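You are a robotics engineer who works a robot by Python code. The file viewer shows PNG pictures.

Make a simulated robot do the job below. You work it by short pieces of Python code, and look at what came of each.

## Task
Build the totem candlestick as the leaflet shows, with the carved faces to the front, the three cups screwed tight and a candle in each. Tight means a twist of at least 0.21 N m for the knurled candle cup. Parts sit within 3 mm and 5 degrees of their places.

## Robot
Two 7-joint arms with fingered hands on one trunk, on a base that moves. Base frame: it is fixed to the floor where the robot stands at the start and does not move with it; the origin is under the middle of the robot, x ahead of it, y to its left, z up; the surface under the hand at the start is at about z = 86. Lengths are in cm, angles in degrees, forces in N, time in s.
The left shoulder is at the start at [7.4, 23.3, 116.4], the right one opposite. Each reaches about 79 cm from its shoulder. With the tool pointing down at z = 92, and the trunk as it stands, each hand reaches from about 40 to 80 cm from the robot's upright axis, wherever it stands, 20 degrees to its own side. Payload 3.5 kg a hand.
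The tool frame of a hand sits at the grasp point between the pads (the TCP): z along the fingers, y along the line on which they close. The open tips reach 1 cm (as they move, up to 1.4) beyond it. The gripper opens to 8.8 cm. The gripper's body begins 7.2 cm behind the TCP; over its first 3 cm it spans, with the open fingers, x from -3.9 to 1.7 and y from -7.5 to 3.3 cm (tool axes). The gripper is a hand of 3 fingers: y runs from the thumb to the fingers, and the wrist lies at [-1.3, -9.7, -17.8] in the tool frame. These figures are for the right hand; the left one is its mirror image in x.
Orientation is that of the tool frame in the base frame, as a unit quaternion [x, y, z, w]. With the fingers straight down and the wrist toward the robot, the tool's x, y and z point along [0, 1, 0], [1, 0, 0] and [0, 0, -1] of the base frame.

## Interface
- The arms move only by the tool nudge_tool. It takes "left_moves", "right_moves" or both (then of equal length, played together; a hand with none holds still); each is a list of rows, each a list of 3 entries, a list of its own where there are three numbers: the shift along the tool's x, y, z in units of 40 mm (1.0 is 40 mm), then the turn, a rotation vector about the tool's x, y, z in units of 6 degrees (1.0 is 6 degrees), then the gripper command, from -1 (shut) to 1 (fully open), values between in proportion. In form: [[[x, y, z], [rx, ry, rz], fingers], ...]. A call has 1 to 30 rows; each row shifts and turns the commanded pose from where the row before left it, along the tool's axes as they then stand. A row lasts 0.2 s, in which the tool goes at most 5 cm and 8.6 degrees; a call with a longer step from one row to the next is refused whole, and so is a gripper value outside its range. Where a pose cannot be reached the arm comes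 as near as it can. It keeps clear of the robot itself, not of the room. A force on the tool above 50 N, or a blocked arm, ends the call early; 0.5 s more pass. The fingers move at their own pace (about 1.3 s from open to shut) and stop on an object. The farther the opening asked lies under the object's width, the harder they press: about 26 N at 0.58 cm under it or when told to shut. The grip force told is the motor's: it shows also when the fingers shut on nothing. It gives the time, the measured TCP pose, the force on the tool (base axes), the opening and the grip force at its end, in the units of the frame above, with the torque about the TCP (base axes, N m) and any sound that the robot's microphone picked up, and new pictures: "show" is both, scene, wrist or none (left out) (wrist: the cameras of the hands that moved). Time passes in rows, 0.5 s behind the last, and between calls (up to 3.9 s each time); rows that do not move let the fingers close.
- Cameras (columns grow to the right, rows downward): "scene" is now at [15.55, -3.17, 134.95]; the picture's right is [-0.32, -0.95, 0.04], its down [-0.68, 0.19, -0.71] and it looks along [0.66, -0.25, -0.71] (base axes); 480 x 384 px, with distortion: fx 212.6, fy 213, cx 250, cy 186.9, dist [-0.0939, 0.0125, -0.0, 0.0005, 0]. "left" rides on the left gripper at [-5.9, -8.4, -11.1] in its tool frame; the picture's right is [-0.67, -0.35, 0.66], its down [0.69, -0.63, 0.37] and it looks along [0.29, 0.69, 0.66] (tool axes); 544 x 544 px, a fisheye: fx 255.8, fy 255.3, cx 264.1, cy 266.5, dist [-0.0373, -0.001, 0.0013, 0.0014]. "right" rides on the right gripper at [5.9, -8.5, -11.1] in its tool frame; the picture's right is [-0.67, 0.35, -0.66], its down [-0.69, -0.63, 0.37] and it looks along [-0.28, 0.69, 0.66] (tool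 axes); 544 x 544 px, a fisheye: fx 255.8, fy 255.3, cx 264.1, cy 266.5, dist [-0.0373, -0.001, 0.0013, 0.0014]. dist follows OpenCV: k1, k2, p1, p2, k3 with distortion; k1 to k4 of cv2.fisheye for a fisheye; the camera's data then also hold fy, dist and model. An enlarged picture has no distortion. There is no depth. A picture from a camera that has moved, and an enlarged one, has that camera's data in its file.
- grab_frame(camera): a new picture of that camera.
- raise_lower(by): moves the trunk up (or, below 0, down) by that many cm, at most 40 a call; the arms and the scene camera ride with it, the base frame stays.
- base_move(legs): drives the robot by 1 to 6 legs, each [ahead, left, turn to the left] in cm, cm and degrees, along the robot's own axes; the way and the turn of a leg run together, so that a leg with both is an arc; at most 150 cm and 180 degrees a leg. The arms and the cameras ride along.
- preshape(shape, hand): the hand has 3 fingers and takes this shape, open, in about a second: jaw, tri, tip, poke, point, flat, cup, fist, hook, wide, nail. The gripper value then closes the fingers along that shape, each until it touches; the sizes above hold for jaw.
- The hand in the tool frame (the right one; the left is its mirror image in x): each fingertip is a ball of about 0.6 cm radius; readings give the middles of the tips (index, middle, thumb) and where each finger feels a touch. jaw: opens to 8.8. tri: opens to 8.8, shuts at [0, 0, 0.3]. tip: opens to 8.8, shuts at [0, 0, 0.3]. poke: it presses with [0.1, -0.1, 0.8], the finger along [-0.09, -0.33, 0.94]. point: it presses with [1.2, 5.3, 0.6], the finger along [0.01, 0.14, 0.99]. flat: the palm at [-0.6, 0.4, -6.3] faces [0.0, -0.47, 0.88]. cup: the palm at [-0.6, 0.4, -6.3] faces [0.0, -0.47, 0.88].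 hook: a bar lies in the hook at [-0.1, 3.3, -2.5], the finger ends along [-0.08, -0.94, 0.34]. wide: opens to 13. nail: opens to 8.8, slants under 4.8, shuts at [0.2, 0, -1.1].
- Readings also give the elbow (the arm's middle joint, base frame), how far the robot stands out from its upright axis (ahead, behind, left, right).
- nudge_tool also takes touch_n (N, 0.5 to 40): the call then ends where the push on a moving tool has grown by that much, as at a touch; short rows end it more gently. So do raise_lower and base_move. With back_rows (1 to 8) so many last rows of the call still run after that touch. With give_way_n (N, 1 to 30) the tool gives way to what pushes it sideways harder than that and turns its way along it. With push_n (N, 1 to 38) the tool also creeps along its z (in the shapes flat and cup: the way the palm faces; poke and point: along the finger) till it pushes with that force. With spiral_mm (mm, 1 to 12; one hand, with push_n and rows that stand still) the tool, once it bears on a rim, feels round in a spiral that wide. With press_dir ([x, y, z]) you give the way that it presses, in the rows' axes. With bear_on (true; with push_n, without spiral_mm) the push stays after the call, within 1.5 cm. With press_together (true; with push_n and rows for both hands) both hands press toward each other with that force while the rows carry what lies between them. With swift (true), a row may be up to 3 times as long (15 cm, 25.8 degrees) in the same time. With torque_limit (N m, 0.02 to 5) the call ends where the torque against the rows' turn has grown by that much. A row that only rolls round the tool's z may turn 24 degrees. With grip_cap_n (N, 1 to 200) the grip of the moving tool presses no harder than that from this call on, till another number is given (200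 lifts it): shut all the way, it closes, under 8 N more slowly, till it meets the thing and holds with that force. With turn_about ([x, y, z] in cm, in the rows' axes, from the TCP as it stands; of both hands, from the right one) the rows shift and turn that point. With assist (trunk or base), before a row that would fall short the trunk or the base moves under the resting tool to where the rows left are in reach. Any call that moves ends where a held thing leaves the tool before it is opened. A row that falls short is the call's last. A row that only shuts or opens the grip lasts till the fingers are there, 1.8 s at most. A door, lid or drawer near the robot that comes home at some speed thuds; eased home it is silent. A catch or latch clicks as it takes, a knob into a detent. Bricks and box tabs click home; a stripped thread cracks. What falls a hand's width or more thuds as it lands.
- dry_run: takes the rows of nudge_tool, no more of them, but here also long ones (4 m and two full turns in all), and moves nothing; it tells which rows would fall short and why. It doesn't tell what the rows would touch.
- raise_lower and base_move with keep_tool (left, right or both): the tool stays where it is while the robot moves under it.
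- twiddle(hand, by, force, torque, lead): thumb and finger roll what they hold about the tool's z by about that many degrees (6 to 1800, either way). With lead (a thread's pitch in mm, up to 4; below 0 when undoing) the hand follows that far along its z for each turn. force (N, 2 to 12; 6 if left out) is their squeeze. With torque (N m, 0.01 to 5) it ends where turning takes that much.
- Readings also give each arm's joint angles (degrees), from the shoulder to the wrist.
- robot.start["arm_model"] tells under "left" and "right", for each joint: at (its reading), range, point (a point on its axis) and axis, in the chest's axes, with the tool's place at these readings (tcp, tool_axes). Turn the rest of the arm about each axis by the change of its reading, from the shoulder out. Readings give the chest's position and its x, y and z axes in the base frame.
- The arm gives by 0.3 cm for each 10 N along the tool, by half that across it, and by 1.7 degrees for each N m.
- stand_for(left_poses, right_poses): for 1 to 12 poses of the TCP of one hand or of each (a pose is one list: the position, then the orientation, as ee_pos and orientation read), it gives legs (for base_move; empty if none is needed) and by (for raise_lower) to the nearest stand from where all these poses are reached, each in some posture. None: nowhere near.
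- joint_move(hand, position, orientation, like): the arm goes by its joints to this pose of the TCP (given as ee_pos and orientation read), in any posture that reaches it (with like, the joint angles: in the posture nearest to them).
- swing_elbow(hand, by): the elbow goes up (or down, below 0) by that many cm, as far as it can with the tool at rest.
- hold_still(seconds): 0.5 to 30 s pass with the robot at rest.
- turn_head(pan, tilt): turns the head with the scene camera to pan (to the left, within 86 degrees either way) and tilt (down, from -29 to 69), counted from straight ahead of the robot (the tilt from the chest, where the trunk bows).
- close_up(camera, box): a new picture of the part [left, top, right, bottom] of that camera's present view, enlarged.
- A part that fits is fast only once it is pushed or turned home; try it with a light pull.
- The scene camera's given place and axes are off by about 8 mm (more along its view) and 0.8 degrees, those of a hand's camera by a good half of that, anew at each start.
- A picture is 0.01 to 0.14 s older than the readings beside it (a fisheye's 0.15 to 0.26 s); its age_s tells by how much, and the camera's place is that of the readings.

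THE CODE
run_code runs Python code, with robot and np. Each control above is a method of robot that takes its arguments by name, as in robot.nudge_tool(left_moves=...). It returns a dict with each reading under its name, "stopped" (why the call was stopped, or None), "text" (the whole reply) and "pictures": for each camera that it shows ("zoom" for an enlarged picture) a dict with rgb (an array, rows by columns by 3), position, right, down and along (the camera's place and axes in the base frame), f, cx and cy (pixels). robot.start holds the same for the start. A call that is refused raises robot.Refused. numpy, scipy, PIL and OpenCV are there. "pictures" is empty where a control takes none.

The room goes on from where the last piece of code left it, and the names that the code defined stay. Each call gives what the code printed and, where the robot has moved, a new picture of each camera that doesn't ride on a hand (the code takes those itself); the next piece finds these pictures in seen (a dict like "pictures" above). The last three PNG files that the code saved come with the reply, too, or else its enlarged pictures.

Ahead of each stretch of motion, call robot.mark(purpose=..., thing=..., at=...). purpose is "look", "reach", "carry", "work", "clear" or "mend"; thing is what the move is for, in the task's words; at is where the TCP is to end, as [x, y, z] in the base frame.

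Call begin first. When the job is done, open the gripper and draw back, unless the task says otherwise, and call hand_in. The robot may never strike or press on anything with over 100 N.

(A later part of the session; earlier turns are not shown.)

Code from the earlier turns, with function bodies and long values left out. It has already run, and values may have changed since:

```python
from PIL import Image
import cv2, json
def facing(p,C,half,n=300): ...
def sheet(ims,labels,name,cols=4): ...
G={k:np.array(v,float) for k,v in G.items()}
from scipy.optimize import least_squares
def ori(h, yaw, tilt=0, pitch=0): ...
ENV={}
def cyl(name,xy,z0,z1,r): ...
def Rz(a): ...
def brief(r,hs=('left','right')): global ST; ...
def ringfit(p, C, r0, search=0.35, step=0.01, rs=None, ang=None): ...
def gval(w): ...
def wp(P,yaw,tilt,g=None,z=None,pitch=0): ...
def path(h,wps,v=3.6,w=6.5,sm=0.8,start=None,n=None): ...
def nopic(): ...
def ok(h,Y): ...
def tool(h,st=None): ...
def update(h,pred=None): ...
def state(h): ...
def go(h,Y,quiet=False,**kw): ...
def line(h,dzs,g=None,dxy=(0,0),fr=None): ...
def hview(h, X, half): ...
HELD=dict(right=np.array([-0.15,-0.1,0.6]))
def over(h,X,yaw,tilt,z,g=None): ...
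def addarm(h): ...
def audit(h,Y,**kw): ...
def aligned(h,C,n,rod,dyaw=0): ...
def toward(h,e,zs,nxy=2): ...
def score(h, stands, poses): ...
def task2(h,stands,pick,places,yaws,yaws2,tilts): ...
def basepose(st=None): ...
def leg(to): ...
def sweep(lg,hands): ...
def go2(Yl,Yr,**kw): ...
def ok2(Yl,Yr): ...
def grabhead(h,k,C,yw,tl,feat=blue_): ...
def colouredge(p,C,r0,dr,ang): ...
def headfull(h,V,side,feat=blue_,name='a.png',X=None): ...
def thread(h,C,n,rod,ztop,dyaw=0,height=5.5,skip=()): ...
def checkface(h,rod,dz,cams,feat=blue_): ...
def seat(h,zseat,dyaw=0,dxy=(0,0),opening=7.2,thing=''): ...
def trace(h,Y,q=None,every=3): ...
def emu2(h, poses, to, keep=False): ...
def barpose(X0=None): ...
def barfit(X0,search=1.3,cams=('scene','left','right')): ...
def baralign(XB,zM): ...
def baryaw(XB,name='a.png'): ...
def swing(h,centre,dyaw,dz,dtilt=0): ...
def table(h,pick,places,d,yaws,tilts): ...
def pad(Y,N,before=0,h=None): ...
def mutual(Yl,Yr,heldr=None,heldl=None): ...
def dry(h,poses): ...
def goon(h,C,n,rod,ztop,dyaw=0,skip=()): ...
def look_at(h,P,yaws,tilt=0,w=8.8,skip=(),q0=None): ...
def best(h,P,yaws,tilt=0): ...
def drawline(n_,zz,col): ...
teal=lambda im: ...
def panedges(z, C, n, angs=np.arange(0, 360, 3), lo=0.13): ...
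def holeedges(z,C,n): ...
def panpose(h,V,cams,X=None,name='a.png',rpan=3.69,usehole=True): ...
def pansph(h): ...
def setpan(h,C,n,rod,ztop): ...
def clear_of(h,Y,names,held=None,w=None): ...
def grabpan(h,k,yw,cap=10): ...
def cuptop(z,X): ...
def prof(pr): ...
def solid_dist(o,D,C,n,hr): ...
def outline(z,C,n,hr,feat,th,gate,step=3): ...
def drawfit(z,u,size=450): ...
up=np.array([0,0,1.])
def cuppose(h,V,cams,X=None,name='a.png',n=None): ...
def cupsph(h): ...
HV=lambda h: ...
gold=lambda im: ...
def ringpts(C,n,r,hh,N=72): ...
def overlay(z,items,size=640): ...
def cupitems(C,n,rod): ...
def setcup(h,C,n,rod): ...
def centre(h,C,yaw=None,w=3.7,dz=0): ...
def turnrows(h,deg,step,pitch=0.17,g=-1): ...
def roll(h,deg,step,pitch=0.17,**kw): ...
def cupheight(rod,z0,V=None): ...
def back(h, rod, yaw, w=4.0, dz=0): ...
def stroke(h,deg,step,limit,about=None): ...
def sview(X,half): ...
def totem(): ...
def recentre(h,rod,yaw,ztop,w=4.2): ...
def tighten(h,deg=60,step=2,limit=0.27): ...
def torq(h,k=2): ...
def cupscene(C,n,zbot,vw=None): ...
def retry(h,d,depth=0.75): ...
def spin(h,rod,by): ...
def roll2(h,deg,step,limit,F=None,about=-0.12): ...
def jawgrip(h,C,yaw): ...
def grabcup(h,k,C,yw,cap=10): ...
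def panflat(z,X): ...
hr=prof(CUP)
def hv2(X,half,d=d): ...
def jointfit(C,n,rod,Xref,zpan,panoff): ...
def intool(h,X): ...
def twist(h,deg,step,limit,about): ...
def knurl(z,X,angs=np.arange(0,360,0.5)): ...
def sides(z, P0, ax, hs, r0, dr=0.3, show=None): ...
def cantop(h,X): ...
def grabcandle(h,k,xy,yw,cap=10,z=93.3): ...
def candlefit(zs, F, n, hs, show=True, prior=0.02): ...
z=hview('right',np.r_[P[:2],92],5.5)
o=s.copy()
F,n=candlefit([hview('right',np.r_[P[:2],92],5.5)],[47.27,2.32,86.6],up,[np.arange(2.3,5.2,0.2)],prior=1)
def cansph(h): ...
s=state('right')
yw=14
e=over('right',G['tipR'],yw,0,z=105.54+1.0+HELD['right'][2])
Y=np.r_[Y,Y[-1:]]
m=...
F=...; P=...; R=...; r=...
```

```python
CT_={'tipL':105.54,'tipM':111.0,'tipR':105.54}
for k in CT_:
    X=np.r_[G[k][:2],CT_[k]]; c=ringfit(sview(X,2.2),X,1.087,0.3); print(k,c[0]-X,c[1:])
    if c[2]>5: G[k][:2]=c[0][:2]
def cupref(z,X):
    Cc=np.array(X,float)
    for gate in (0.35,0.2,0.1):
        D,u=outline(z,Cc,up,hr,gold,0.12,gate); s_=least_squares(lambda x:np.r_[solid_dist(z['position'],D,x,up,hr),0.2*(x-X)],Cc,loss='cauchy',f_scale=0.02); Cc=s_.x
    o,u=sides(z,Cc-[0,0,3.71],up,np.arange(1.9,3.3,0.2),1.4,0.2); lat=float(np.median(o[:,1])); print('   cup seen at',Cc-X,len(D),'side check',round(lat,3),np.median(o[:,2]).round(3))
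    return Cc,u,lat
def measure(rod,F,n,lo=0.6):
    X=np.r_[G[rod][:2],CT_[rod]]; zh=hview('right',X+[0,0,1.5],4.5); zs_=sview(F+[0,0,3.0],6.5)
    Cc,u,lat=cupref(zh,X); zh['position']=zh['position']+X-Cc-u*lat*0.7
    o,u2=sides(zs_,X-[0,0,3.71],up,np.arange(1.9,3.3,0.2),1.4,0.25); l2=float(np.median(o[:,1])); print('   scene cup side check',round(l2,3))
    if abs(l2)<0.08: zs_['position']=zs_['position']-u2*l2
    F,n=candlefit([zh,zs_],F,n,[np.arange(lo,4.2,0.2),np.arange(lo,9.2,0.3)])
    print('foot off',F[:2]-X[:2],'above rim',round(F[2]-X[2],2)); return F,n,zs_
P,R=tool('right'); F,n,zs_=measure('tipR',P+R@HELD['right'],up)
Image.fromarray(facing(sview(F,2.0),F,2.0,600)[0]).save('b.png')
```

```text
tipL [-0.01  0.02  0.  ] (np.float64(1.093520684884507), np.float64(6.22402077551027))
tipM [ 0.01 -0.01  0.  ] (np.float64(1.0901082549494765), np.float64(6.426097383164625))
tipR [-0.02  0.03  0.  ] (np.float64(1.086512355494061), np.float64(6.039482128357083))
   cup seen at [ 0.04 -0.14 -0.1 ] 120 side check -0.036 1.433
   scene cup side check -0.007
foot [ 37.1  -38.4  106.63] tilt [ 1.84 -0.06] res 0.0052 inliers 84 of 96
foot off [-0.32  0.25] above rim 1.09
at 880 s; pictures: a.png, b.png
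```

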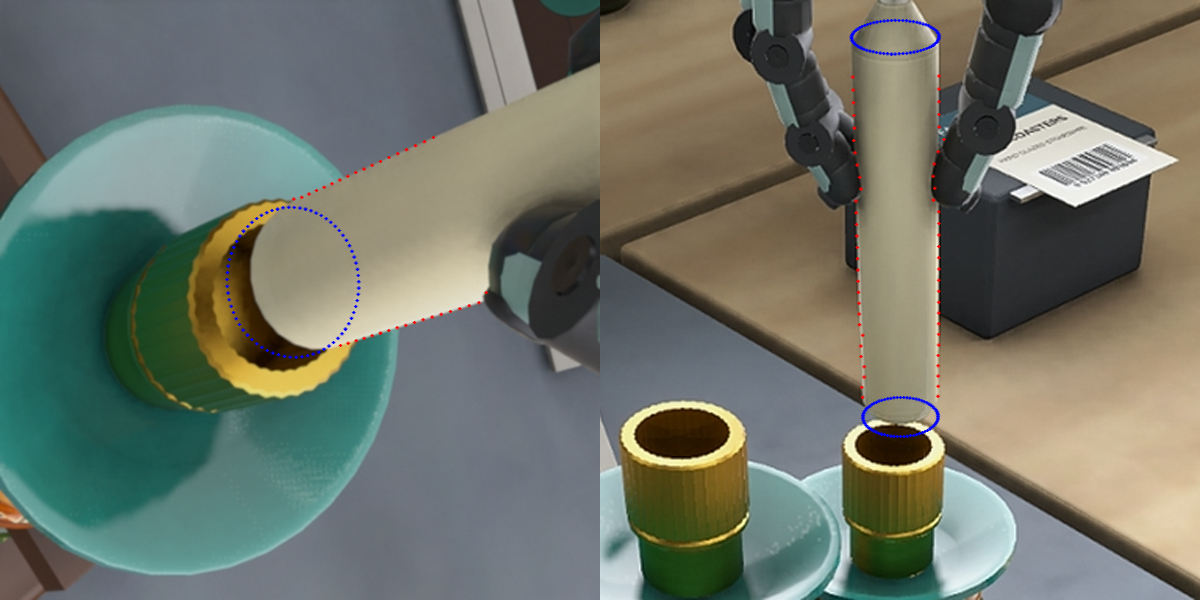

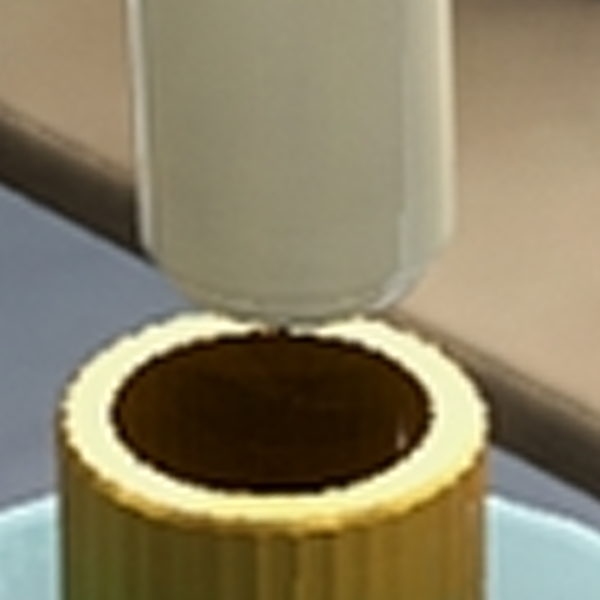

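```python
F=F+np.array([0.05,-0.04,0.22]); P,R=tool('right'); HELD['right']=R.T@(F-P)
e=aligned('right',F,n,G['tipR']); print(e)
Y=toward('right',e,e[2]-np.array([0.25,0.55,0.9,0.9,0.9]),nxy=3)
if ok('right',Y):
    r=go('right',Y); P,R=tool('right'); F,n,zs_=measure('tipR',P+R@HELD['right'],up,lo=0.7)
```

```text
[ 37.58 -38.77 113.49  14.04  -0.49  -1.82  -1.  ]
t 881.2 stopped: None
  > right joints allow a turn about the tool's z of: [150.0, -20.0]
right [ 37.45 -38.83 112.58] ypr [14.04 -0.76 -2.19] F [0.5, 0.0, 0.1] T [0.01, 0.02, 0.0] w 1.33 8.0 q [97.6, 40.2, -52.6, 55.0, 132.1, -93.3, -6.7] elb [3.6, -29.56, 120.25]
    {'right_mean force': [-0.29, -0.12, 0.05], 'right_touch': [[0.29, 0.8, 0.27], [-0.58, 0.56, 0.34], [0.09, -1.2, 0.13]]}
chest [10.65, 16.94, 114.83] base [9.6, 17.9, -56.5] trunk [-22.9, 22.6]
   est [ 37.51 -38.79 112.58] off target [-0.07 -0.02 -0.01] [-0.   -0.18 -0.21]
   cup seen at [-0.02 -0.07  0.03] 131 side check -0.048 1.422
   scene cup side check -0.024
foot [ 37.43 -38.73 105.95] tilt [-0.31  0.15] res 0.0035 inliers 81 of 96
foot off [ 0.02 -0.09] above rim 0.41
at 881 s; pictures: scene, a.png
```

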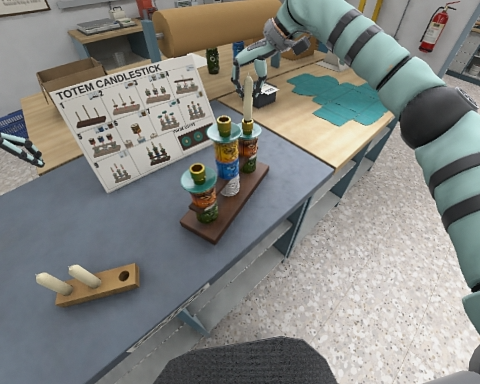

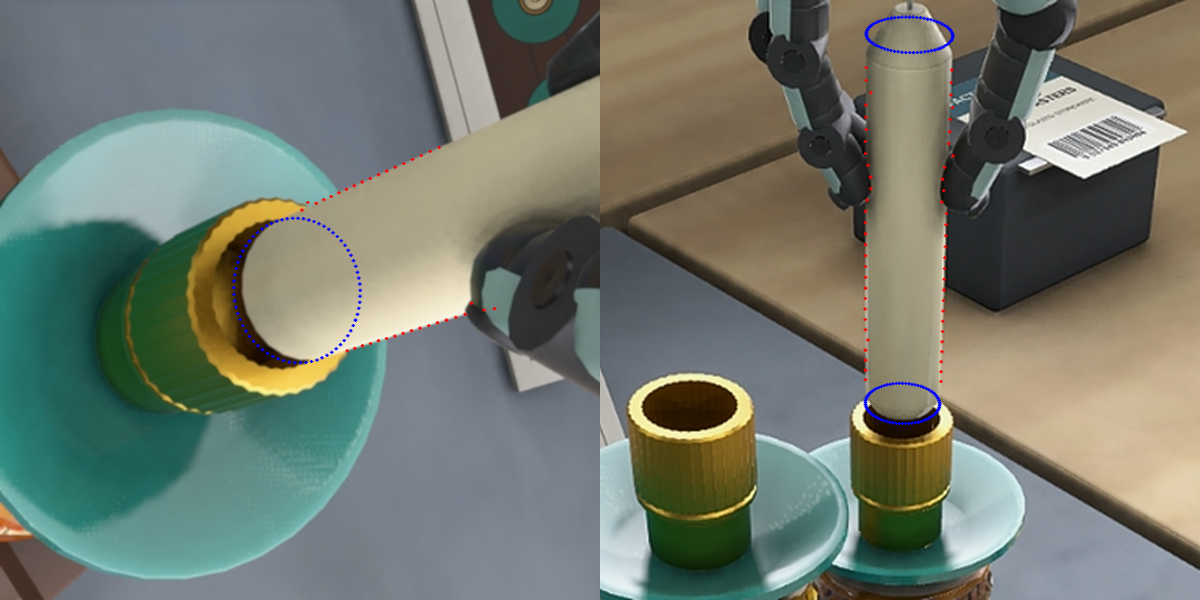

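```python
def insert(h,F,rod,gain=0.6):
    s=state(h); e=s.copy(); e[:2]+=gain*(G[rod][:2]-F[:2]); gap=F[2]-CT_[rod]
    Y=toward(h,e,s[2]-gap-np.array([-0.2,0.05,0.3,0.6,0.95,1.3,1.6,1.85,2.05,2.25,2.45,2.65]),nxy=1)
    if not ok(h,Y): return None
    r=go(h,Y,touch_n=3.5); depth=s[2]-gap-tool(h)[0][2]; print('depth',round(depth,2)); return depth
depth=insert('right',F,'tipR')
X=np.r_[G['tipR'][:2],105.54]
Image.fromarray(np.hstack([cv2.resize(hview('right',X+[0,0,1],4)['rgb'],(600,600)),facing(sview(X+[0,0,3],7),X+[0,0,3],7,600)[0]])).save('a.png')
```

```text
t 884.1 stopped: stopped in row 12 (right hand): the force on the tool changed by as much as was asked; the commanded pose now lies on the row's line, as far along as the tool got
  > right joints allow a turn about the tool's z of: [150.0, -20.0]
  > stopped in row 12 (right hand): the force on the tool changed by as much as was asked; the commanded pose now lies on the row's line, as far along as the tool got
right [ 37.44 -38.77 110.16] ypr [14.05 -0.74 -2.03] F [-0.1, 0.7, 1.8] T [0.01, 0.04, -0.01] w 1.41 8.5 q [94.6, 40.3, -52.4, 57.3, 129.8, -90.7, -7.8] elb [3.0, -29.24, 118.93]
    {'right_touch': [[0.3, 0.76, 0.32], [-0.69, 0.65, 0.25], [0.12, -1.12, 0.26]]}
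chest [10.64, 16.98, 114.83] base [9.6, 17.9, -56.5] trunk [-22.6, 22.8]
   est [ 37.47 -38.79 110.1 ] off target [-0.03 -0.05  0.57] [ 0.05 -0.07  0.  ]
depth 2.08
at 884 s; pictures: scene, a.png
```

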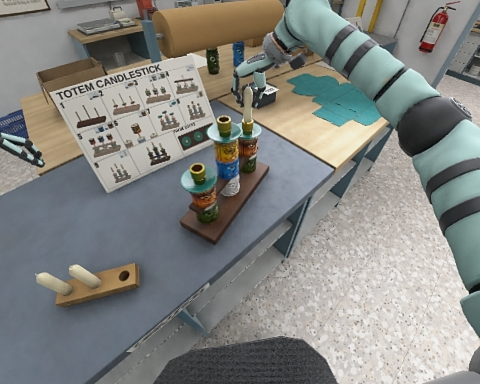

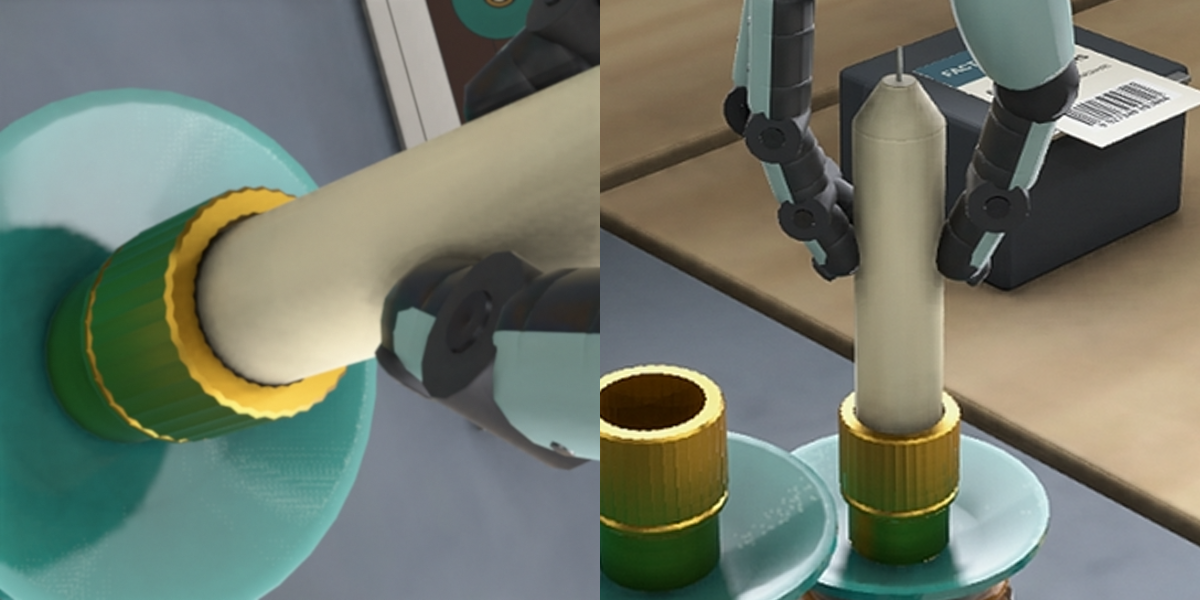

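```python
def release_and_fetch(rod,k,yw,via):
    robot.mark(purpose='clear',thing='candle',at=[*map(float,G[rod][:2]),CT_[rod]+11.5])
    r=go('right',line('right',[0],g=gval(4.8))); cyl('cand'+rod[-1],G[rod],CT_[rod],CT_[rod]+9.5,1.1)
    s=state('right'); xy=G[k][:2]+(Rz(yw)@np.array([0.18,0,0]))[:2]
    Y=path('right',[wp(G[rod][:2]+[0.1,0],s[3],0,z=CT_[rod]+11.8)]+via+[wp(xy+[-1,-1.2],yw,0,z=102.5),wp(xy,yw,0,z=100.6)],v=[2.4]+[3.7]*len(via)+[3.6,2]); Y=np.r_[Y,Y[-1:]]
    audit('right',Y,dry=False); m=clear_of('right',Y,[x for x in ('panL','cupL','panM','cupM','can2','can1','rack','left arm','candR','candM') if x not in (k,'cand'+rod[-1],'cup'+rod[-1],'pan'+rod[-1])])
    robot.mark(purpose='reach',thing='candle',at=[float(xy[0]),float(xy[1]),93.3])
    if m>2 and ok('right',Y):
        r=go('right',Y); xy=cantop('right',G[k]); print(xy-G[k][:2]); return xy
xy=release_and_fetch('tipR','can2',-18,[wp([36,-28],4,0,z=117),wp([40,-12],-8,0,z=111.5)])
```

```text
t 885.6 stopped: None
  > right joints allow a turn about the tool's z of: [150.0, -20.0]
right [ 37.39 -38.82 110.11] ypr [14.05 -0.74 -2.03] F [0.6, 0.1, -1.2] T [-0.01, -0.02, 0.01] w 4.68 0.0 q [94.5, 40.4, -52.4, 57.5, 129.8, -90.6, -7.8] elb [3.29, -29.69, 119.26]
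    {'right_mean force': [0.1, 0.01, 0.71]}
chest [10.66, 16.94, 114.83] base [9.6, 17.9, -56.5] trunk [-22.6, 22.8]
   est [ 37.46 -38.8  110.09] off target [-0.02 -0.01 -0.01] [-0.02  0.02 -0.  ]
right 22 rows; end q [122.  -3. -81.  81.  92. -78. 102.] e 0.0 elbow [ 22. -11. 124.] [(0.8, 'body', 'candR', 0), (1.2, 'fing', 'candR', 0), (2.2, 'fing', 'can2', 20), (3.7, 'fing', 'can1', 20), (4.3, 'fing', 'cupM', 7), (4.4, 'fing', 'cupR', 0)]
{'panM': (5.1, 'fing', 0), 'cupM': (4.3, 'fing', 7), 'panL': (8.2, 'fing', 11), 'cupL': (6.6, 'fing', 10), 'left arm': (7.5, 'fing', 19), 'rack': (11.2, 'fing', 20), 'can1': (3.7, 'fing', 20)}
t 890.8 stopped: None
  > right joints allow a turn about the tool's z of: [0.0, -80.0]
right [ 51.69   6.55 100.48] ypr [-17.98   0.02   0.41] F [0.0, 0.8, -0.2] T [-0.01, 0.0, -0.04] w 4.68 0.0 q [108.7, -6.9, -69.8, 80.5, 85.3, -94.1, 101.4] elb [21.99, -12.39, 118.1]
chest [10.89, 17.17, 114.92] base [9.6, 17.9, -56.4] trunk [-22.6, 22.8]
   est [ 51.76   6.47 100.48] off target [-0.02  0.07 -0.12] [ 0.08 -0.02  0.26]
hand lateral [-0.04 -0.04 -0.04 -0.04 -0.04 -0.04 -0.04 -0.03] [1.05 1.06 1.05 1.06 1.06 1.06 1.06 1.06] [-0.81 -0.58  0.  ]
by size [51.57  6.57]
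top ring (array([51.62,  6.46, 97.3 ]), np.float64(0.38035055890084507), np.float64(2.345189012811621))
[-0.04  0.11]
at 891 s; pictures: scene, a.png
```

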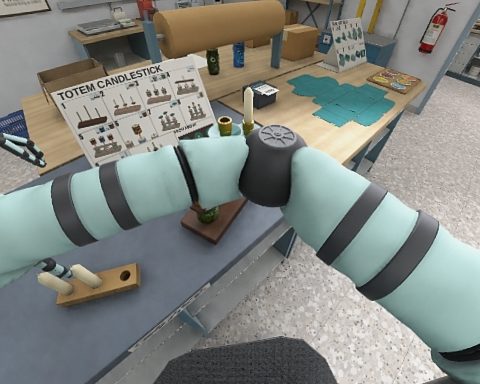

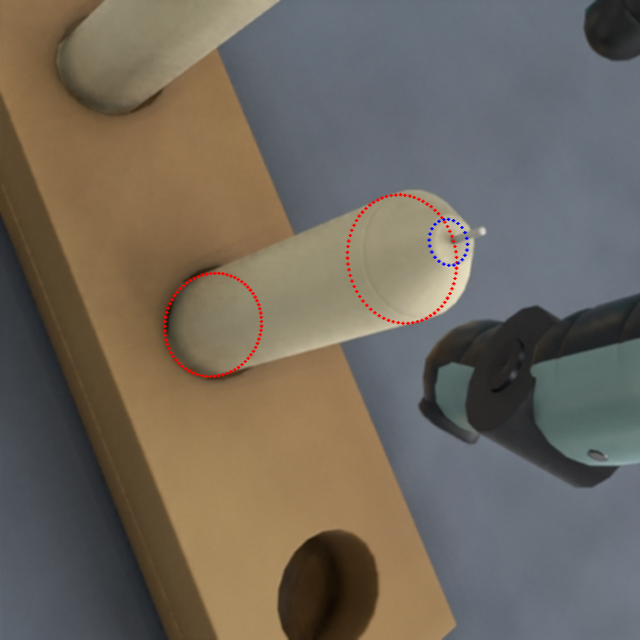

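```python
def grabcandle(h,k,xy,yw,cap=8,z=93.4):
    P=np.r_[xy,z]-ori(h,yw,0)@np.array([0.0,-0.2,0]); s=state(h)
    Y=path(h,[wp(P,yw,0,gval(4.8),z=s[2]-1.6),wp(P,yw,0,gval(4.2))],v=[1.4,2.0],sm=0.7); Y=np.r_[Y,Y[-1:]]
    if clear_of(h,Y,[x for x in ('can1','can2','can3','rack','left arm') if x!=k])<1.0 or not ok(h,Y): return False
    r=go(h,Y)
    if r['stopped']: return False
    def where(F):
        P,R=tool(h); F,n=candlefit([hview(h,np.r_[P[:2],92],5.5)],F,up,[np.arange(2.3,5.6,0.2)],prior=3); c=R.T@(F+n*(P[2]-0.3-F[2])-P); print('at the pads',c); return F,c
    F,c=where(np.r_[xy,86.75]); e=state(h)
    if abs(c[0])>0.1: e[:2]+=(tool(h)[1]@np.array([0.75*c[0],0,0]))[:2]
    if abs(c[0])>0.35: return False
    Y=np.array([e]*6); Y[1:,6]=-1
    r=go(h,Y,grip_cap_n=cap); print(r[h+'_fingertips']); F,c=where(F)
    P,R=tool(h); HELD[h]=R.T@(F-P); print('foot in tool',HELD[h])
    good=r[h+'_gripper_force']>5 and r[h+'_gripper_width']>1.2 and -0.25<c[0]<0.3
    if good: ENV.pop(k)
    return good
good=grabcandle('right','can2',np.array([51.6,6.51]),-18); print(good)
```

```text
{'can1': (2.5, 'fing', 4), 'left arm': (7.7, 'body', 0), 'rack': (4.0, 'fing', 5)}
t 892.4 stopped: None
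  > right joints allow a turn about the tool's z of: [0.0, -80.0]
right [52.04  6.42 93.7 ] ypr [-18.23   0.     0.  ] F [0.5, -0.2, 0.3] T [0.02, 0.0, -0.01] w 4.21 0.1 q [104.9, -9.1, -78.8, 79.0, 77.7, -85.8, 103.0] elb [22.34, -12.1, 115.04]
chest [10.84, 17.12, 114.82] base [9.6, 17.9, -56.5] trunk [-22.6, 22.8]
   est [51.98  6.41 93.57] off target [ 0.19 -0.04  0.17] [-0.16 -0.04 -0.01]
foot [51.62  6.46 86.75] tilt [0.14 0.04] res 0.0041 inliers 25 of 36
at the pads [-0.05 -0.34  0.3 ]
t 894.4 stopped: None
  > right joints allow a turn about the tool's z of: [0.0, -80.0]
right [52.04  6.42 93.7 ] ypr [-18.23   0.     0.  ] F [0.5, 0.4, -0.3] T [0.01, 0.0, -0.01] w 1.34 5.6 q [104.9, -9.1, -78.8, 79.0, 77.8, -85.8, 103.0] elb [22.34, -12.1, 115.04]
    {'right_mean force': [-0.19, 0.11, -0.07], 'right_touch': [[0.26, 0.79, 0.44], [-0.72, 0.84, 0.26], [-0.06, -1.14, 0.34]]}
chest [10.85, 17.12, 114.82] base [9.6, 17.9, -56.5] trunk [-22.6, 22.8]
   est [52.05  6.39 93.64] off target [ 0.07 -0.02  0.07] [-0.05 -0.01  0.  ]
[[0.41, 1.25, 0.33], [-1.0, 1.19, 0.34], [-0.02, -1.47, 0.25]]
foot [51.6   6.34 86.75] tilt [ 3.14 -0.01] res 0.0018 inliers 28 of 36
at the pads [-0.08 -0.07  0.31]
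foot in tool [-0.18 -0.41  6.89]
True
at 894 s; pictures: scene, a.png
```

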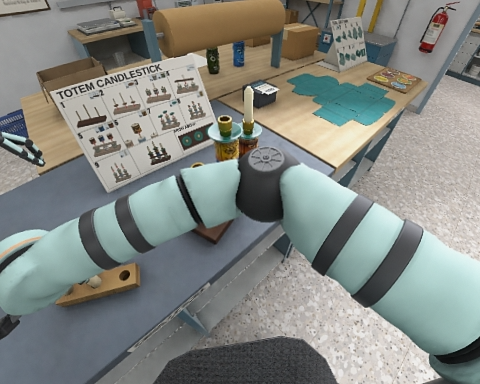

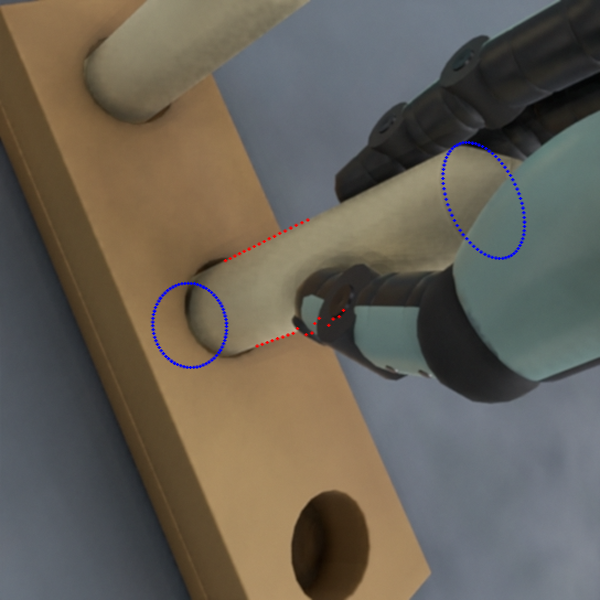

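```python
def carrycandle(rod,yw,via):
    s=state('right'); e=over('right',G[rod],yw,0,z=CT_[rod]+1.1+HELD['right'][2])
    Y=path('right',[wp(s[:2],s[3],0,z=97),wp(s[:2]+[-0.8,-0.8],s[3],0,z=100)]+via+[wp(np.array(e[:2])+[0,0.7],yw,0,z=e[2]+1.8),e],v=[1.3,2.4]+[3.6]*len(via)+[2.8,1.4]); Y=np.r_[Y,Y[-1:]]
    audit('right',Y,held=cansph('right'),w=2.4,dry=False)
    m=clear_of('right',Y,[x for x in ('panL','cupL','panM','cupM','stackM','stackL','can1','left arm','candR','candM') if x[-1]!=rod[-1]],held=cansph('right'),w=2.4)
    robot.mark(purpose='carry',thing='candle',at=[float(e[0]),float(e[1]),float(e[2]-3.2)])
    if m>2 and ok('right',Y):
        r=go('right',Y); print(r['right_fingertips']); P,R=tool('right'); return measure(rod,P+R@HELD['right'],up)
out=carrycandle('tipM',12,[wp([42,-7],-6,0,z=113),wp([38.5,-19],5,0,z=120)])
if out: F,n,_=out
```

```text
right 22 rows; end q [ 100.   38.  -43.   72.  127. -104.   21.] e 0.0 elbow [  5. -28. 122.] [(-1.6, 'held', 'rack', 0), (0.8, 'held', 'cupM', 20), (2.5, 'fing', 'can1', 0), (3.0, 'body', 'can1', 0), (3.5, 'held', 'panM', 20), (3.6, 'held', 'rodM', 20)]
{'can1': (2.5, 'fing', 0), 'left arm': (8.5, 'body', 4), 'panL': (6.7, 'held', 11), 'cupL': (5.5, 'held', 12), 'stackL': (8.3, 'held', 11), 'candR': (7.8, 'held', 20)}
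t 898.9 stopped: None
  > right joints allow a turn about the tool's z of: [140.0, -50.0]
right [ 38.52 -28.4  119.07] ypr [12.02 -0.18 -0.14] F [-0.4, -0.1, 0.2] T [0.02, 0.02, -0.01] w 1.3 8.1 q [103.2, 40.8, -49.2, 73.0, 130.2, -98.4, 19.7] elb [4.04, -28.73, 122.95]
    {'right_touch': [[0.26, 0.82, 0.37], [-0.67, 0.78, 0.38], [-0.03, -1.08, 0.25]]}
chest [10.76, 16.79, 114.65] base [9.6, 17.9, -56.5] trunk [-22.6, 22.8]
   est [ 38.55 -28.47 119.  ] off target [-0.07 -0.01  0.02] [ 0.01 -0.13 -0.12]
[[0.48, 1.08, 0.32], [-0.9, 1.05, 0.22], [0.09, -1.45, 0.27]]
   cup seen at [ 0.02 -0.15 -0.04] 125 side check -0.037 1.439
   scene cup side check 0.011
foot [ 38.45 -28.55 112.12] tilt [0.75 0.3 ] res 0.0057 inliers 82 of 96
foot off [0.2  0.17] above rim 1.12
at 899 s; pictures: scene, a.png
```

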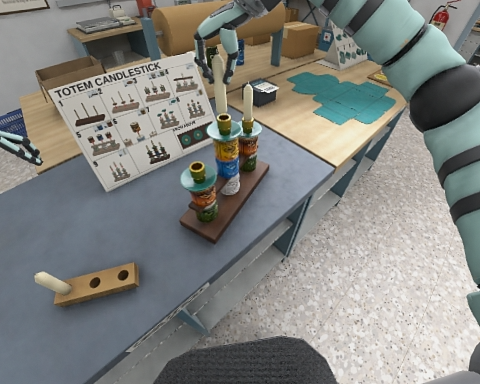

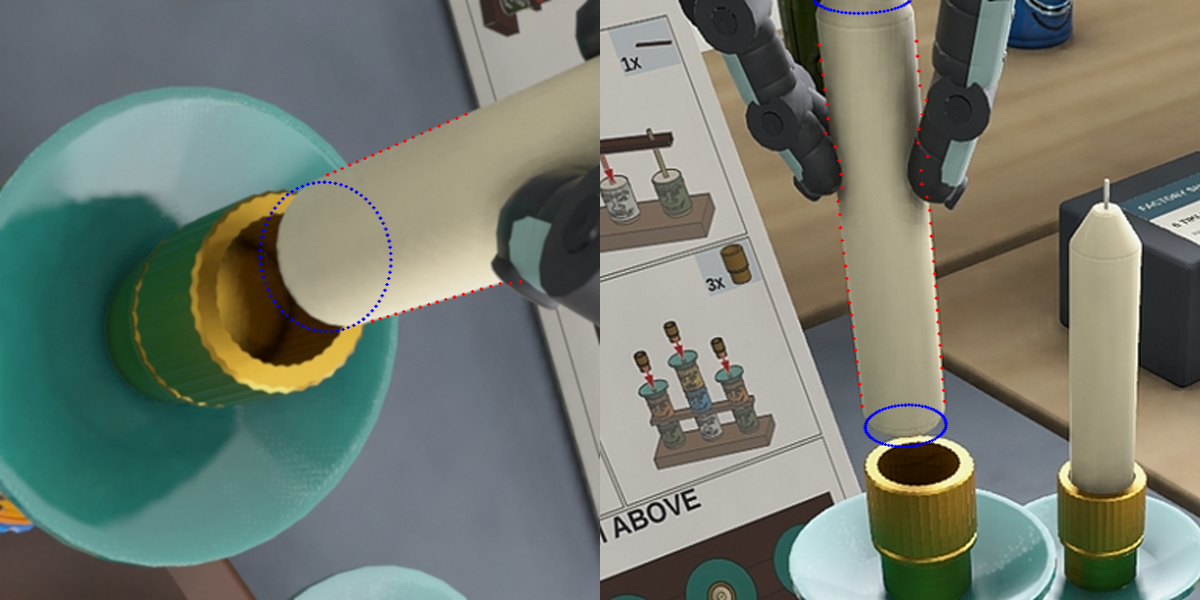

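```python
def setcandle(rod,F,n,dzf=0.12):
    F=F+np.array([0.02,-0.015,dzf]); P,R=tool('right'); HELD['right']=R.T@(F-P)
    e=aligned('right',F,n,G[rod]); d=F[2]-CT_[rod]-0.4
    Y=toward('right',e,e[2]-d*np.array([0.3,0.65,1,1,1]),nxy=3)
    if not ok('right',Y): return None
    r=go('right',Y); P,R=tool('right'); F,n,_=measure(rod,P+R@HELD['right'],up,lo=0.7)
    if np.linalg.norm(F[:2]-G[rod][:2])>0.22 or n[2]<0.9995: return None
    depth=insert('right',F,rod); X=np.r_[G[rod][:2],CT_[rod]]
    Image.fromarray(np.hstack([cv2.resize(hview('right',X+[0,0,1],4)['rgb'],(600,600)),facing(sview(X+[0,0,3],7),X+[0,0,3],7,600)[0]])).save('b.png'); return depth
depth=setcandle('tipM',F,n)
```

```text
t 900.0 stopped: None
  > right joints allow a turn about the tool's z of: [140.0, -50.0]
right [ 38.17 -28.54 118.09] ypr [11.93 -0.01 -0.89] F [-0.1, 0.0, -0.3] T [0.0, -0.03, -0.04] w 1.39 7.9 q [101.3, 41.9, -48.6, 75.4, 129.2, -96.8, 19.5] elb [2.91, -29.27, 122.32]
    {'right_mean force': [-0.17, 0.07, -0.78], 'right_touch': [[0.32, 0.87, 0.22], [-0.7, 0.89, 0.28], [-0.07, -1.04, 0.28]]}
chest [10.75, 16.79, 114.65] base [9.6, 17.9, -56.5] trunk [-22.6, 22.8]
   est [ 38.2  -28.58 118.13] off target [-0.04  0.07 -0.04] [-0.05  0.05 -0.06]
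   cup seen at [-0.08  0.06  0.08] 131 side check -0.048 1.426
   scene cup side check -0.006
foot [ 38.15 -28.87 111.36] tilt [ 1.63 -0.21] res 0.0075 inliers 83 of 96
foot off [-0.1  -0.15] above rim 0.36
t 902.8 stopped: stopped in row 11 (right hand): the force on the tool changed by as much as was asked; the commanded pose now lies on the row's line, as far along as the tool got
  > right joints allow a turn about the tool's z of: [140.0, -50.0]
  > stopped in row 11 (right hand): the force on the tool changed by as much as was asked; the commanded pose now lies on the row's line, as far along as the tool got
right [ 38.37 -28.48 115.84] ypr [11.93  0.08 -0.82] F [-0.1, -0.3, 0.5] T [0.02, 0.01, -0.01] w 1.3 7.6 q [98.4, 41.9, -48.8, 78.0, 126.5, -94.4, 19.1] elb [2.6, -29.28, 121.08]
    {'right_touch': [[0.42, 0.75, 0.33], [-0.69, 0.87, 0.35], [-0.01, -1.12, 0.25]]}
chest [10.75, 16.79, 114.65] base [9.6, 17.9, -56.5] trunk [-22.3, 23.1]
   est [ 38.38 -28.48 115.84] off target [0.12 0.01 0.72] [0.01 0.03 0.09]
depth 1.93
at 903 s; pictures: scene, a.png, b.png
```

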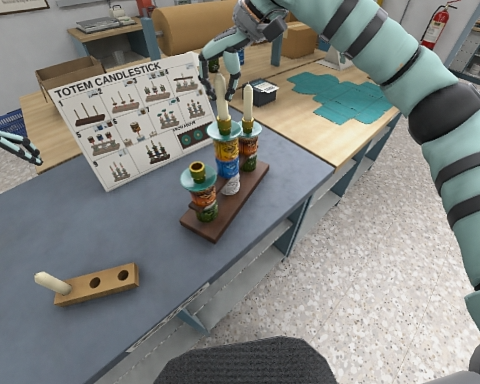

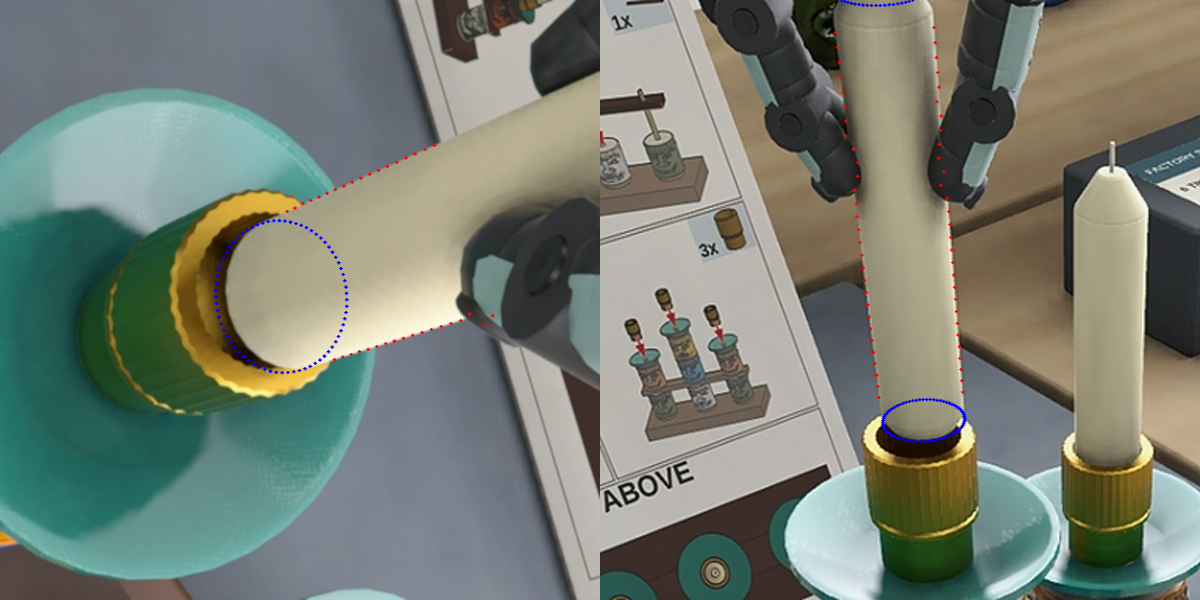

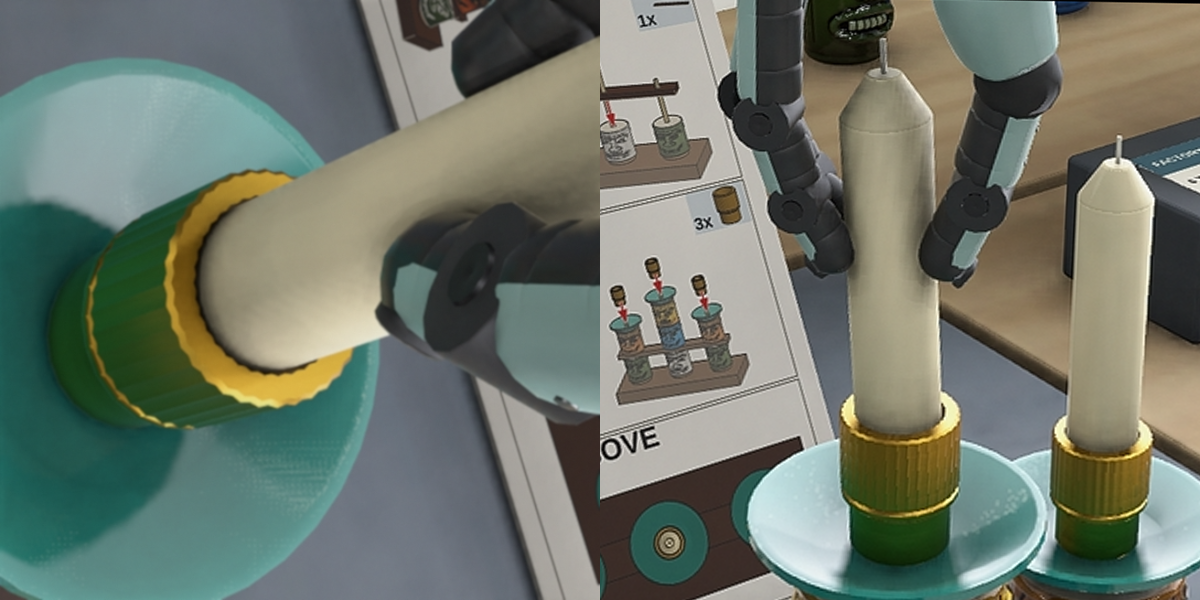

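```python
xy=release_and_fetch('tipM','can1',2,[wp([41,-18],8,0,z=121),wp([48,-3],4,0,z=110)])
if xy is None: nopic()
```

```text
t 904.3 stopped: None
  > right joints allow a turn about the tool's z of: [140.0, -50.0]
right [ 38.41 -28.47 115.79] ypr [11.93  0.08 -0.82] F [-0.5, -0.4, 0.4] T [-0.01, -0.02, -0.01] w 4.75 0.0 q [98.4, 41.8, -48.8, 78.0, 126.4, -94.3, 19.0] elb [3.14, -29.45, 120.96]
    {'right_mean force': [-0.37, 0.2, 0.29]}
chest [10.76, 16.79, 114.65] base [9.6, 17.9, -56.5] trunk [-22.3, 23.1]
   est [ 38.4  -28.47 115.81] off target [ 0.02  0.01 -0.03] [-0.01  0.   -0.  ]
right 21 rows; end q [117. -13. -73.  64.  91. -70.  68.] e 0.0 elbow [ 24.  -8. 120.] [(0.7, 'body', 'candM', 0), (1.0, 'fing', 'candM', 0), (2.2, 'fing', 'can1', 19), (4.3, 'body', 'left arm', 17), (4.3, 'fing', 'left arm', 17), (4.6, 'fing', 'cupM', 0)]
{'candR': (8.0, 'fing', 0), 'cupL': (11.3, 'fing', 9), 'panL': (12.3, 'fing', 10), 'left arm': (4.3, 'body', 17), 'rack': (11.2, 'fing', 19)}
DRY: right hand would fall short: row 17, 18, 19 (row 17: the arm would meet the robot's body; short by 1.9 cm and 0.0 degrees; no clear posture reaches the last pose from here; it does with the base 0.0 cm ahead and 10.0 to the left; it does with the tool turned by [11.0, -10.0, 0.0] degrees about the base axes; with assist the robot looks for a place from which the rows are in reach)
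right fingertips
at 904 s; pictures: scene, none.png
```

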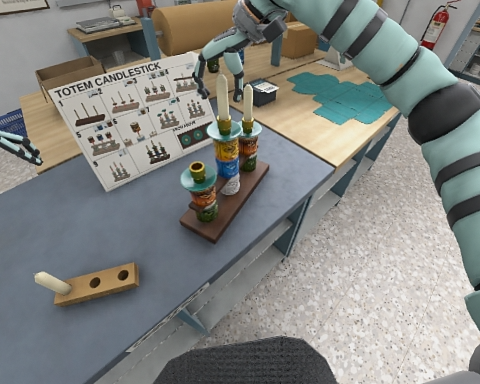

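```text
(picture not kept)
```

```python
update('left'); s=state('right'); sl=state('left'); print(sl)
Yr=path('right',[wp(G['tipM'][:2]+[0.1,0],s[3],0,z=122.8),wp([30,-32],-5,0,z=123),wp([17,-38],-30,0,z=116)],v=[2.4,3.2,3.4])
for yw in (-100,-110):
    xy=G['can1'][:2]+(Rz(yw)@np.array([0.2,0,0]))[:2]
    Yl=path('left',[wp(xy+[1,-1],yw,0,gval(5),z=104),wp(xy,yw,0,gval(4.8),z=100.6),wp(xy,yw,0,gval(4.8),z=93.4),wp(xy,yw,0,z=100),wp([48,-6],-98,0,z=112),wp(G['tipL'],-95,0,z=115),wp(G['tipL'],-95,0,z=110)],v=4.5)
    audit('left',Yl)
audit('right',Yr); nopic()
```

```text
[ 62.81   1.11 110.7  -96.01   0.16  -0.01   1.  ]
left 19 rows; end q [101.  58. -65. 115. 106. -83.  69.] e 0.0 elbow [ 60.  12. 123.] [(0.6, 'fing', 'can1', 7), (2.2, 'body', 'can1', 5), (3.0, 'fing', 'panM', 18), (3.8, 'fing', 'cupL', 18), (3.8, 'fing', 'right arm', 17), (4.0, 'body', 'right arm', 17)]
    every row is in reach
left fingertips at the last pose, as now bent (base frame): [[38.1, -23.3, 109.7], [39.5, -23.8, 109.7], [39.5, -13.6, 109.9]]
left 19 rows; end q [102.  59. -66. 115. 106. -81.  69.] e 0.0 elbow [ 60.  12. 124.] [(0.6, 'fing', 'can1', 7), (2.2, 'body', 'can1', 5), (3.0, 'fing', 'panM', 18), (3.8, 'fing', 'cupL', 18), (3.8, 'fing', 'right arm', 17), (4.0, 'body', 'right arm', 17)]
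    every row is in reach
left fingertips at the last pose, as now bent (base frame): [[38.1, -23.3, 109.7], [39.5, -23.8, 109.7], [39.5, -13.6, 109.9]]
right 13 rows; end q [ 89.  83. -49. 105. 122. -90.  47.] e 0.0 elbow [-18. -28. 123.] [(0.7, 'body', 'candM', 0), (1.0, 'fing', 'candM', 0), (4.6, 'fing', 'cupM', 0), (7.1, 'fing', 'panM', 0), (7.5, 'fing', 'rodM', 0), (8.0, 'cam', 'candM', 0)]
    every row is in reach
right fingertips at the last pose, as now bent (base frame): [[19.7, -39.2, 115.5], [19.0, -40.4, 115.6], [14.2, -36.6, 115.6]]
at 904 s; pictures: scene, none.png
```

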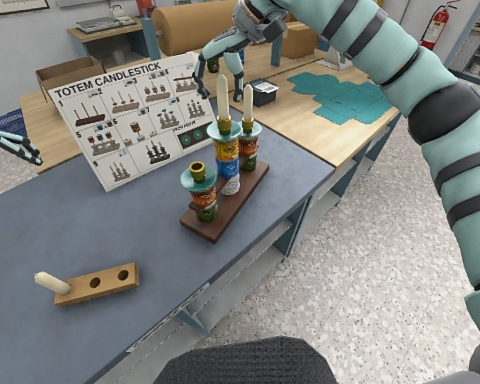

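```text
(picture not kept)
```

```python
yw=-106; xy=G['can1'][:2]+(Rz(yw)@np.array([0.2,0,0]))[:2]
Yr=path('right',[wp(G['tipM'][:2]+[0.1,0],s[3],0,z=122.8),wp([31,-32],10,0,z=123),wp([22,-36],8,0,z=119)],v=[2.4,3.2,3.2])
Yl=path('left',[wp(xy+[1,-1],yw,0,gval(5),z=104),wp(xy,yw,0,gval(4.8),z=100.6)],v=[2.6,1.6])
N=max(len(Yl),len(Yr))+1; Yl=pad(Yl,N,h='left'); Yr=pad(Yr,N,h='right')
audit('left',Yl,dry=False); audit('right',Yr,dry=False); mutual(Yl,Yr)
robot.mark(purpose='reach',thing='candle',at=[float(xy[0]),float(xy[1]),93.4])
if ok2(Yl,Yr):
    r=go2(Yl,Yr); xy=cantop('left',G['can1']); print(xy-G['can1'][:2])
```

```text
left 12 rows; end q [ 82. 130. -84. 137. 139. -47. -28.] e 0.0 elbow [ 52.  46. 127.] [(2.2, 'fing', 'can1', 9), (5.9, 'body', 'can1', 9), (11.2, 'fing', 'rack', 9), (14.0, 'cam', 'can1', 9), (15.3, 'body', 'rack', 9), (17.1, 'fore', 'can1', 9)]
right 12 rows; end q [  91.   67.  -42.   86.  143. -104.   15.] e 0.0 elbow [-10. -30. 122.] [(0.7, 'body', 'candM', 0), (1.0, 'fing', 'candM', 0), (4.6, 'fing', 'cupM', 0), (7.1, 'fing', 'panM', 0), (7.5, 'fing', 'rodM', 0), (8.0, 'cam', 'candM', 0)]
arms apart (np.float64(29.8), 0)
t 906.9 stopped: None
  > left joints allow a turn about the tool's z of: [50.0, -20.0]
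  > right joints allow a turn about the tool's z of: [150.0, -30.0]
left [ 55.85  10.43 100.46] ypr [-105.63    0.1    -0.13] F [0.0, 0.0, 0.5] T [0.02, 0.02, -0.02] w 4.82 0.0 q [80.9, 131.0, -83.8, 137.3, 140.6, -46.6, -28.8] elb [51.87, 46.04, 127.32]
right [ 21.73 -36.04 118.85] ypr [ 8.28 -0.09 -0.07] F [-0.1, 0.2, 0.6] T [0.0, -0.01, -0.01] w 4.75 0.1 q [90.8, 67.0, -41.7, 86.9, 142.8, -104.3, 14.7] elb [-10.47, -30.17, 121.5]
chest [10.64, 16.9, 114.61] base [9.6, 17.9, -56.4] trunk [-22.3, 23.1]
   est left [ 55.94  10.36 100.54] off [-0.03 -0.03 -0.06]
   est right [ 21.85 -36.05 118.88] off [-0.15 -0.05 -0.12]
hand lateral [0.08 0.08 0.08 0.08 0.08 0.08 0.08 0.08] [1.04 1.04 1.04 1.04 1.04 1.04 1.04 1.04] [-0.93 -0.36  0.  ]
by size [55.96 10.51]
top ring (array([55.99, 10.4 , 97.3 ]), np.float64(0.3687888019667959), np.float64(2.1828845106184267))
[-0.06 -0.06]
at 907 s; pictures: scene, a.png
```

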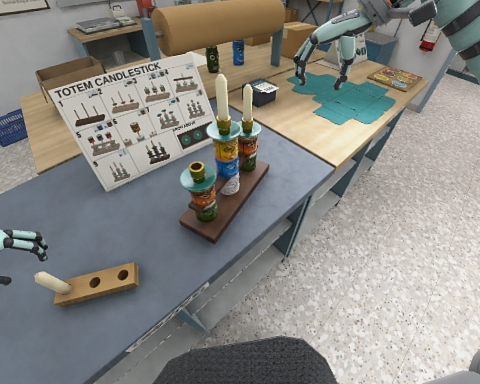

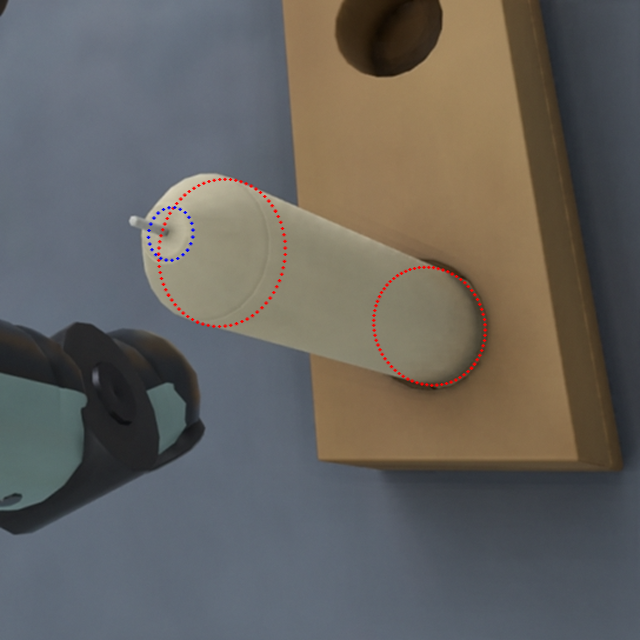

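```python
addarm('right')
good=grabcandle('left','can1',np.array([55.97,10.47]),yw); print(good)
```

```text
{'rack': (4.0, 'fing', 5)}
t 908.5 stopped: None
  > left joints allow a turn about the tool's z of: [210.0, -10.0]
left [55.91 10.35 93.37] ypr [-106.1    -0.23    0.03] F [-0.2, -0.8, -0.3] T [0.0, -0.01, 0.0] w 4.19 0.0 q [74.1, 123.9, -92.7, 137.0, 127.7, -30.8, -35.3] elb [54.51, 43.45, 126.31]
chest [10.65, 16.91, 114.61] base [9.6, 17.9, -56.4] trunk [-22.3, 23.1]
   est [55.95 10.31 93.37] off target [ 0.04  0.03 -0.03] [-0.09 -0.16  0.07]
foot [55.97 10.57 86.75] tilt [0.07 0.04] res 0.0019 inliers 32 of 36
at the pads [-0.05 -0.26  0.3 ]
t 910.8 stopped: None
  > left joints allow a turn about the tool's z of: [210.0, -10.0]
left [55.93 10.33 93.39] ypr [-106.1    -0.21    0.15] F [0.1, 0.6, -1.0] T [0.0, 0.02, -0.01] w 1.36 5.7 q [74.1, 123.9, -92.6, 137.0, 127.7, -30.8, -35.2] elb [54.51, 43.45, 126.31]
    {'left_mean force': [0.02, 0.08, 0.06], 'left_touch': [[-0.32, 0.8, 0.32], [0.58, 0.7, 0.29], [0.02, -1.06, 0.26]]}
chest [10.66, 16.9, 114.61] base [9.6, 17.9, -56.5] trunk [-22.3, 23.1]
   est [55.98 10.32 93.36] off target [ 0.03  0.01 -0.  ] [-0.03 -0.05  0.07]
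[[-0.41, 1.17, 0.27], [0.95, 1.1, 0.27], [-0.02, -1.69, 0.23]]
foot [56.08 10.4  86.75] tilt [-1. -0.] res 0.0013 inliers 27 of 36
at the pads [-0.03 -0.08  0.3 ]
foot in tool [ 0.05 -0.1   6.61]
True
at 911 s; pictures: scene, a.png
```

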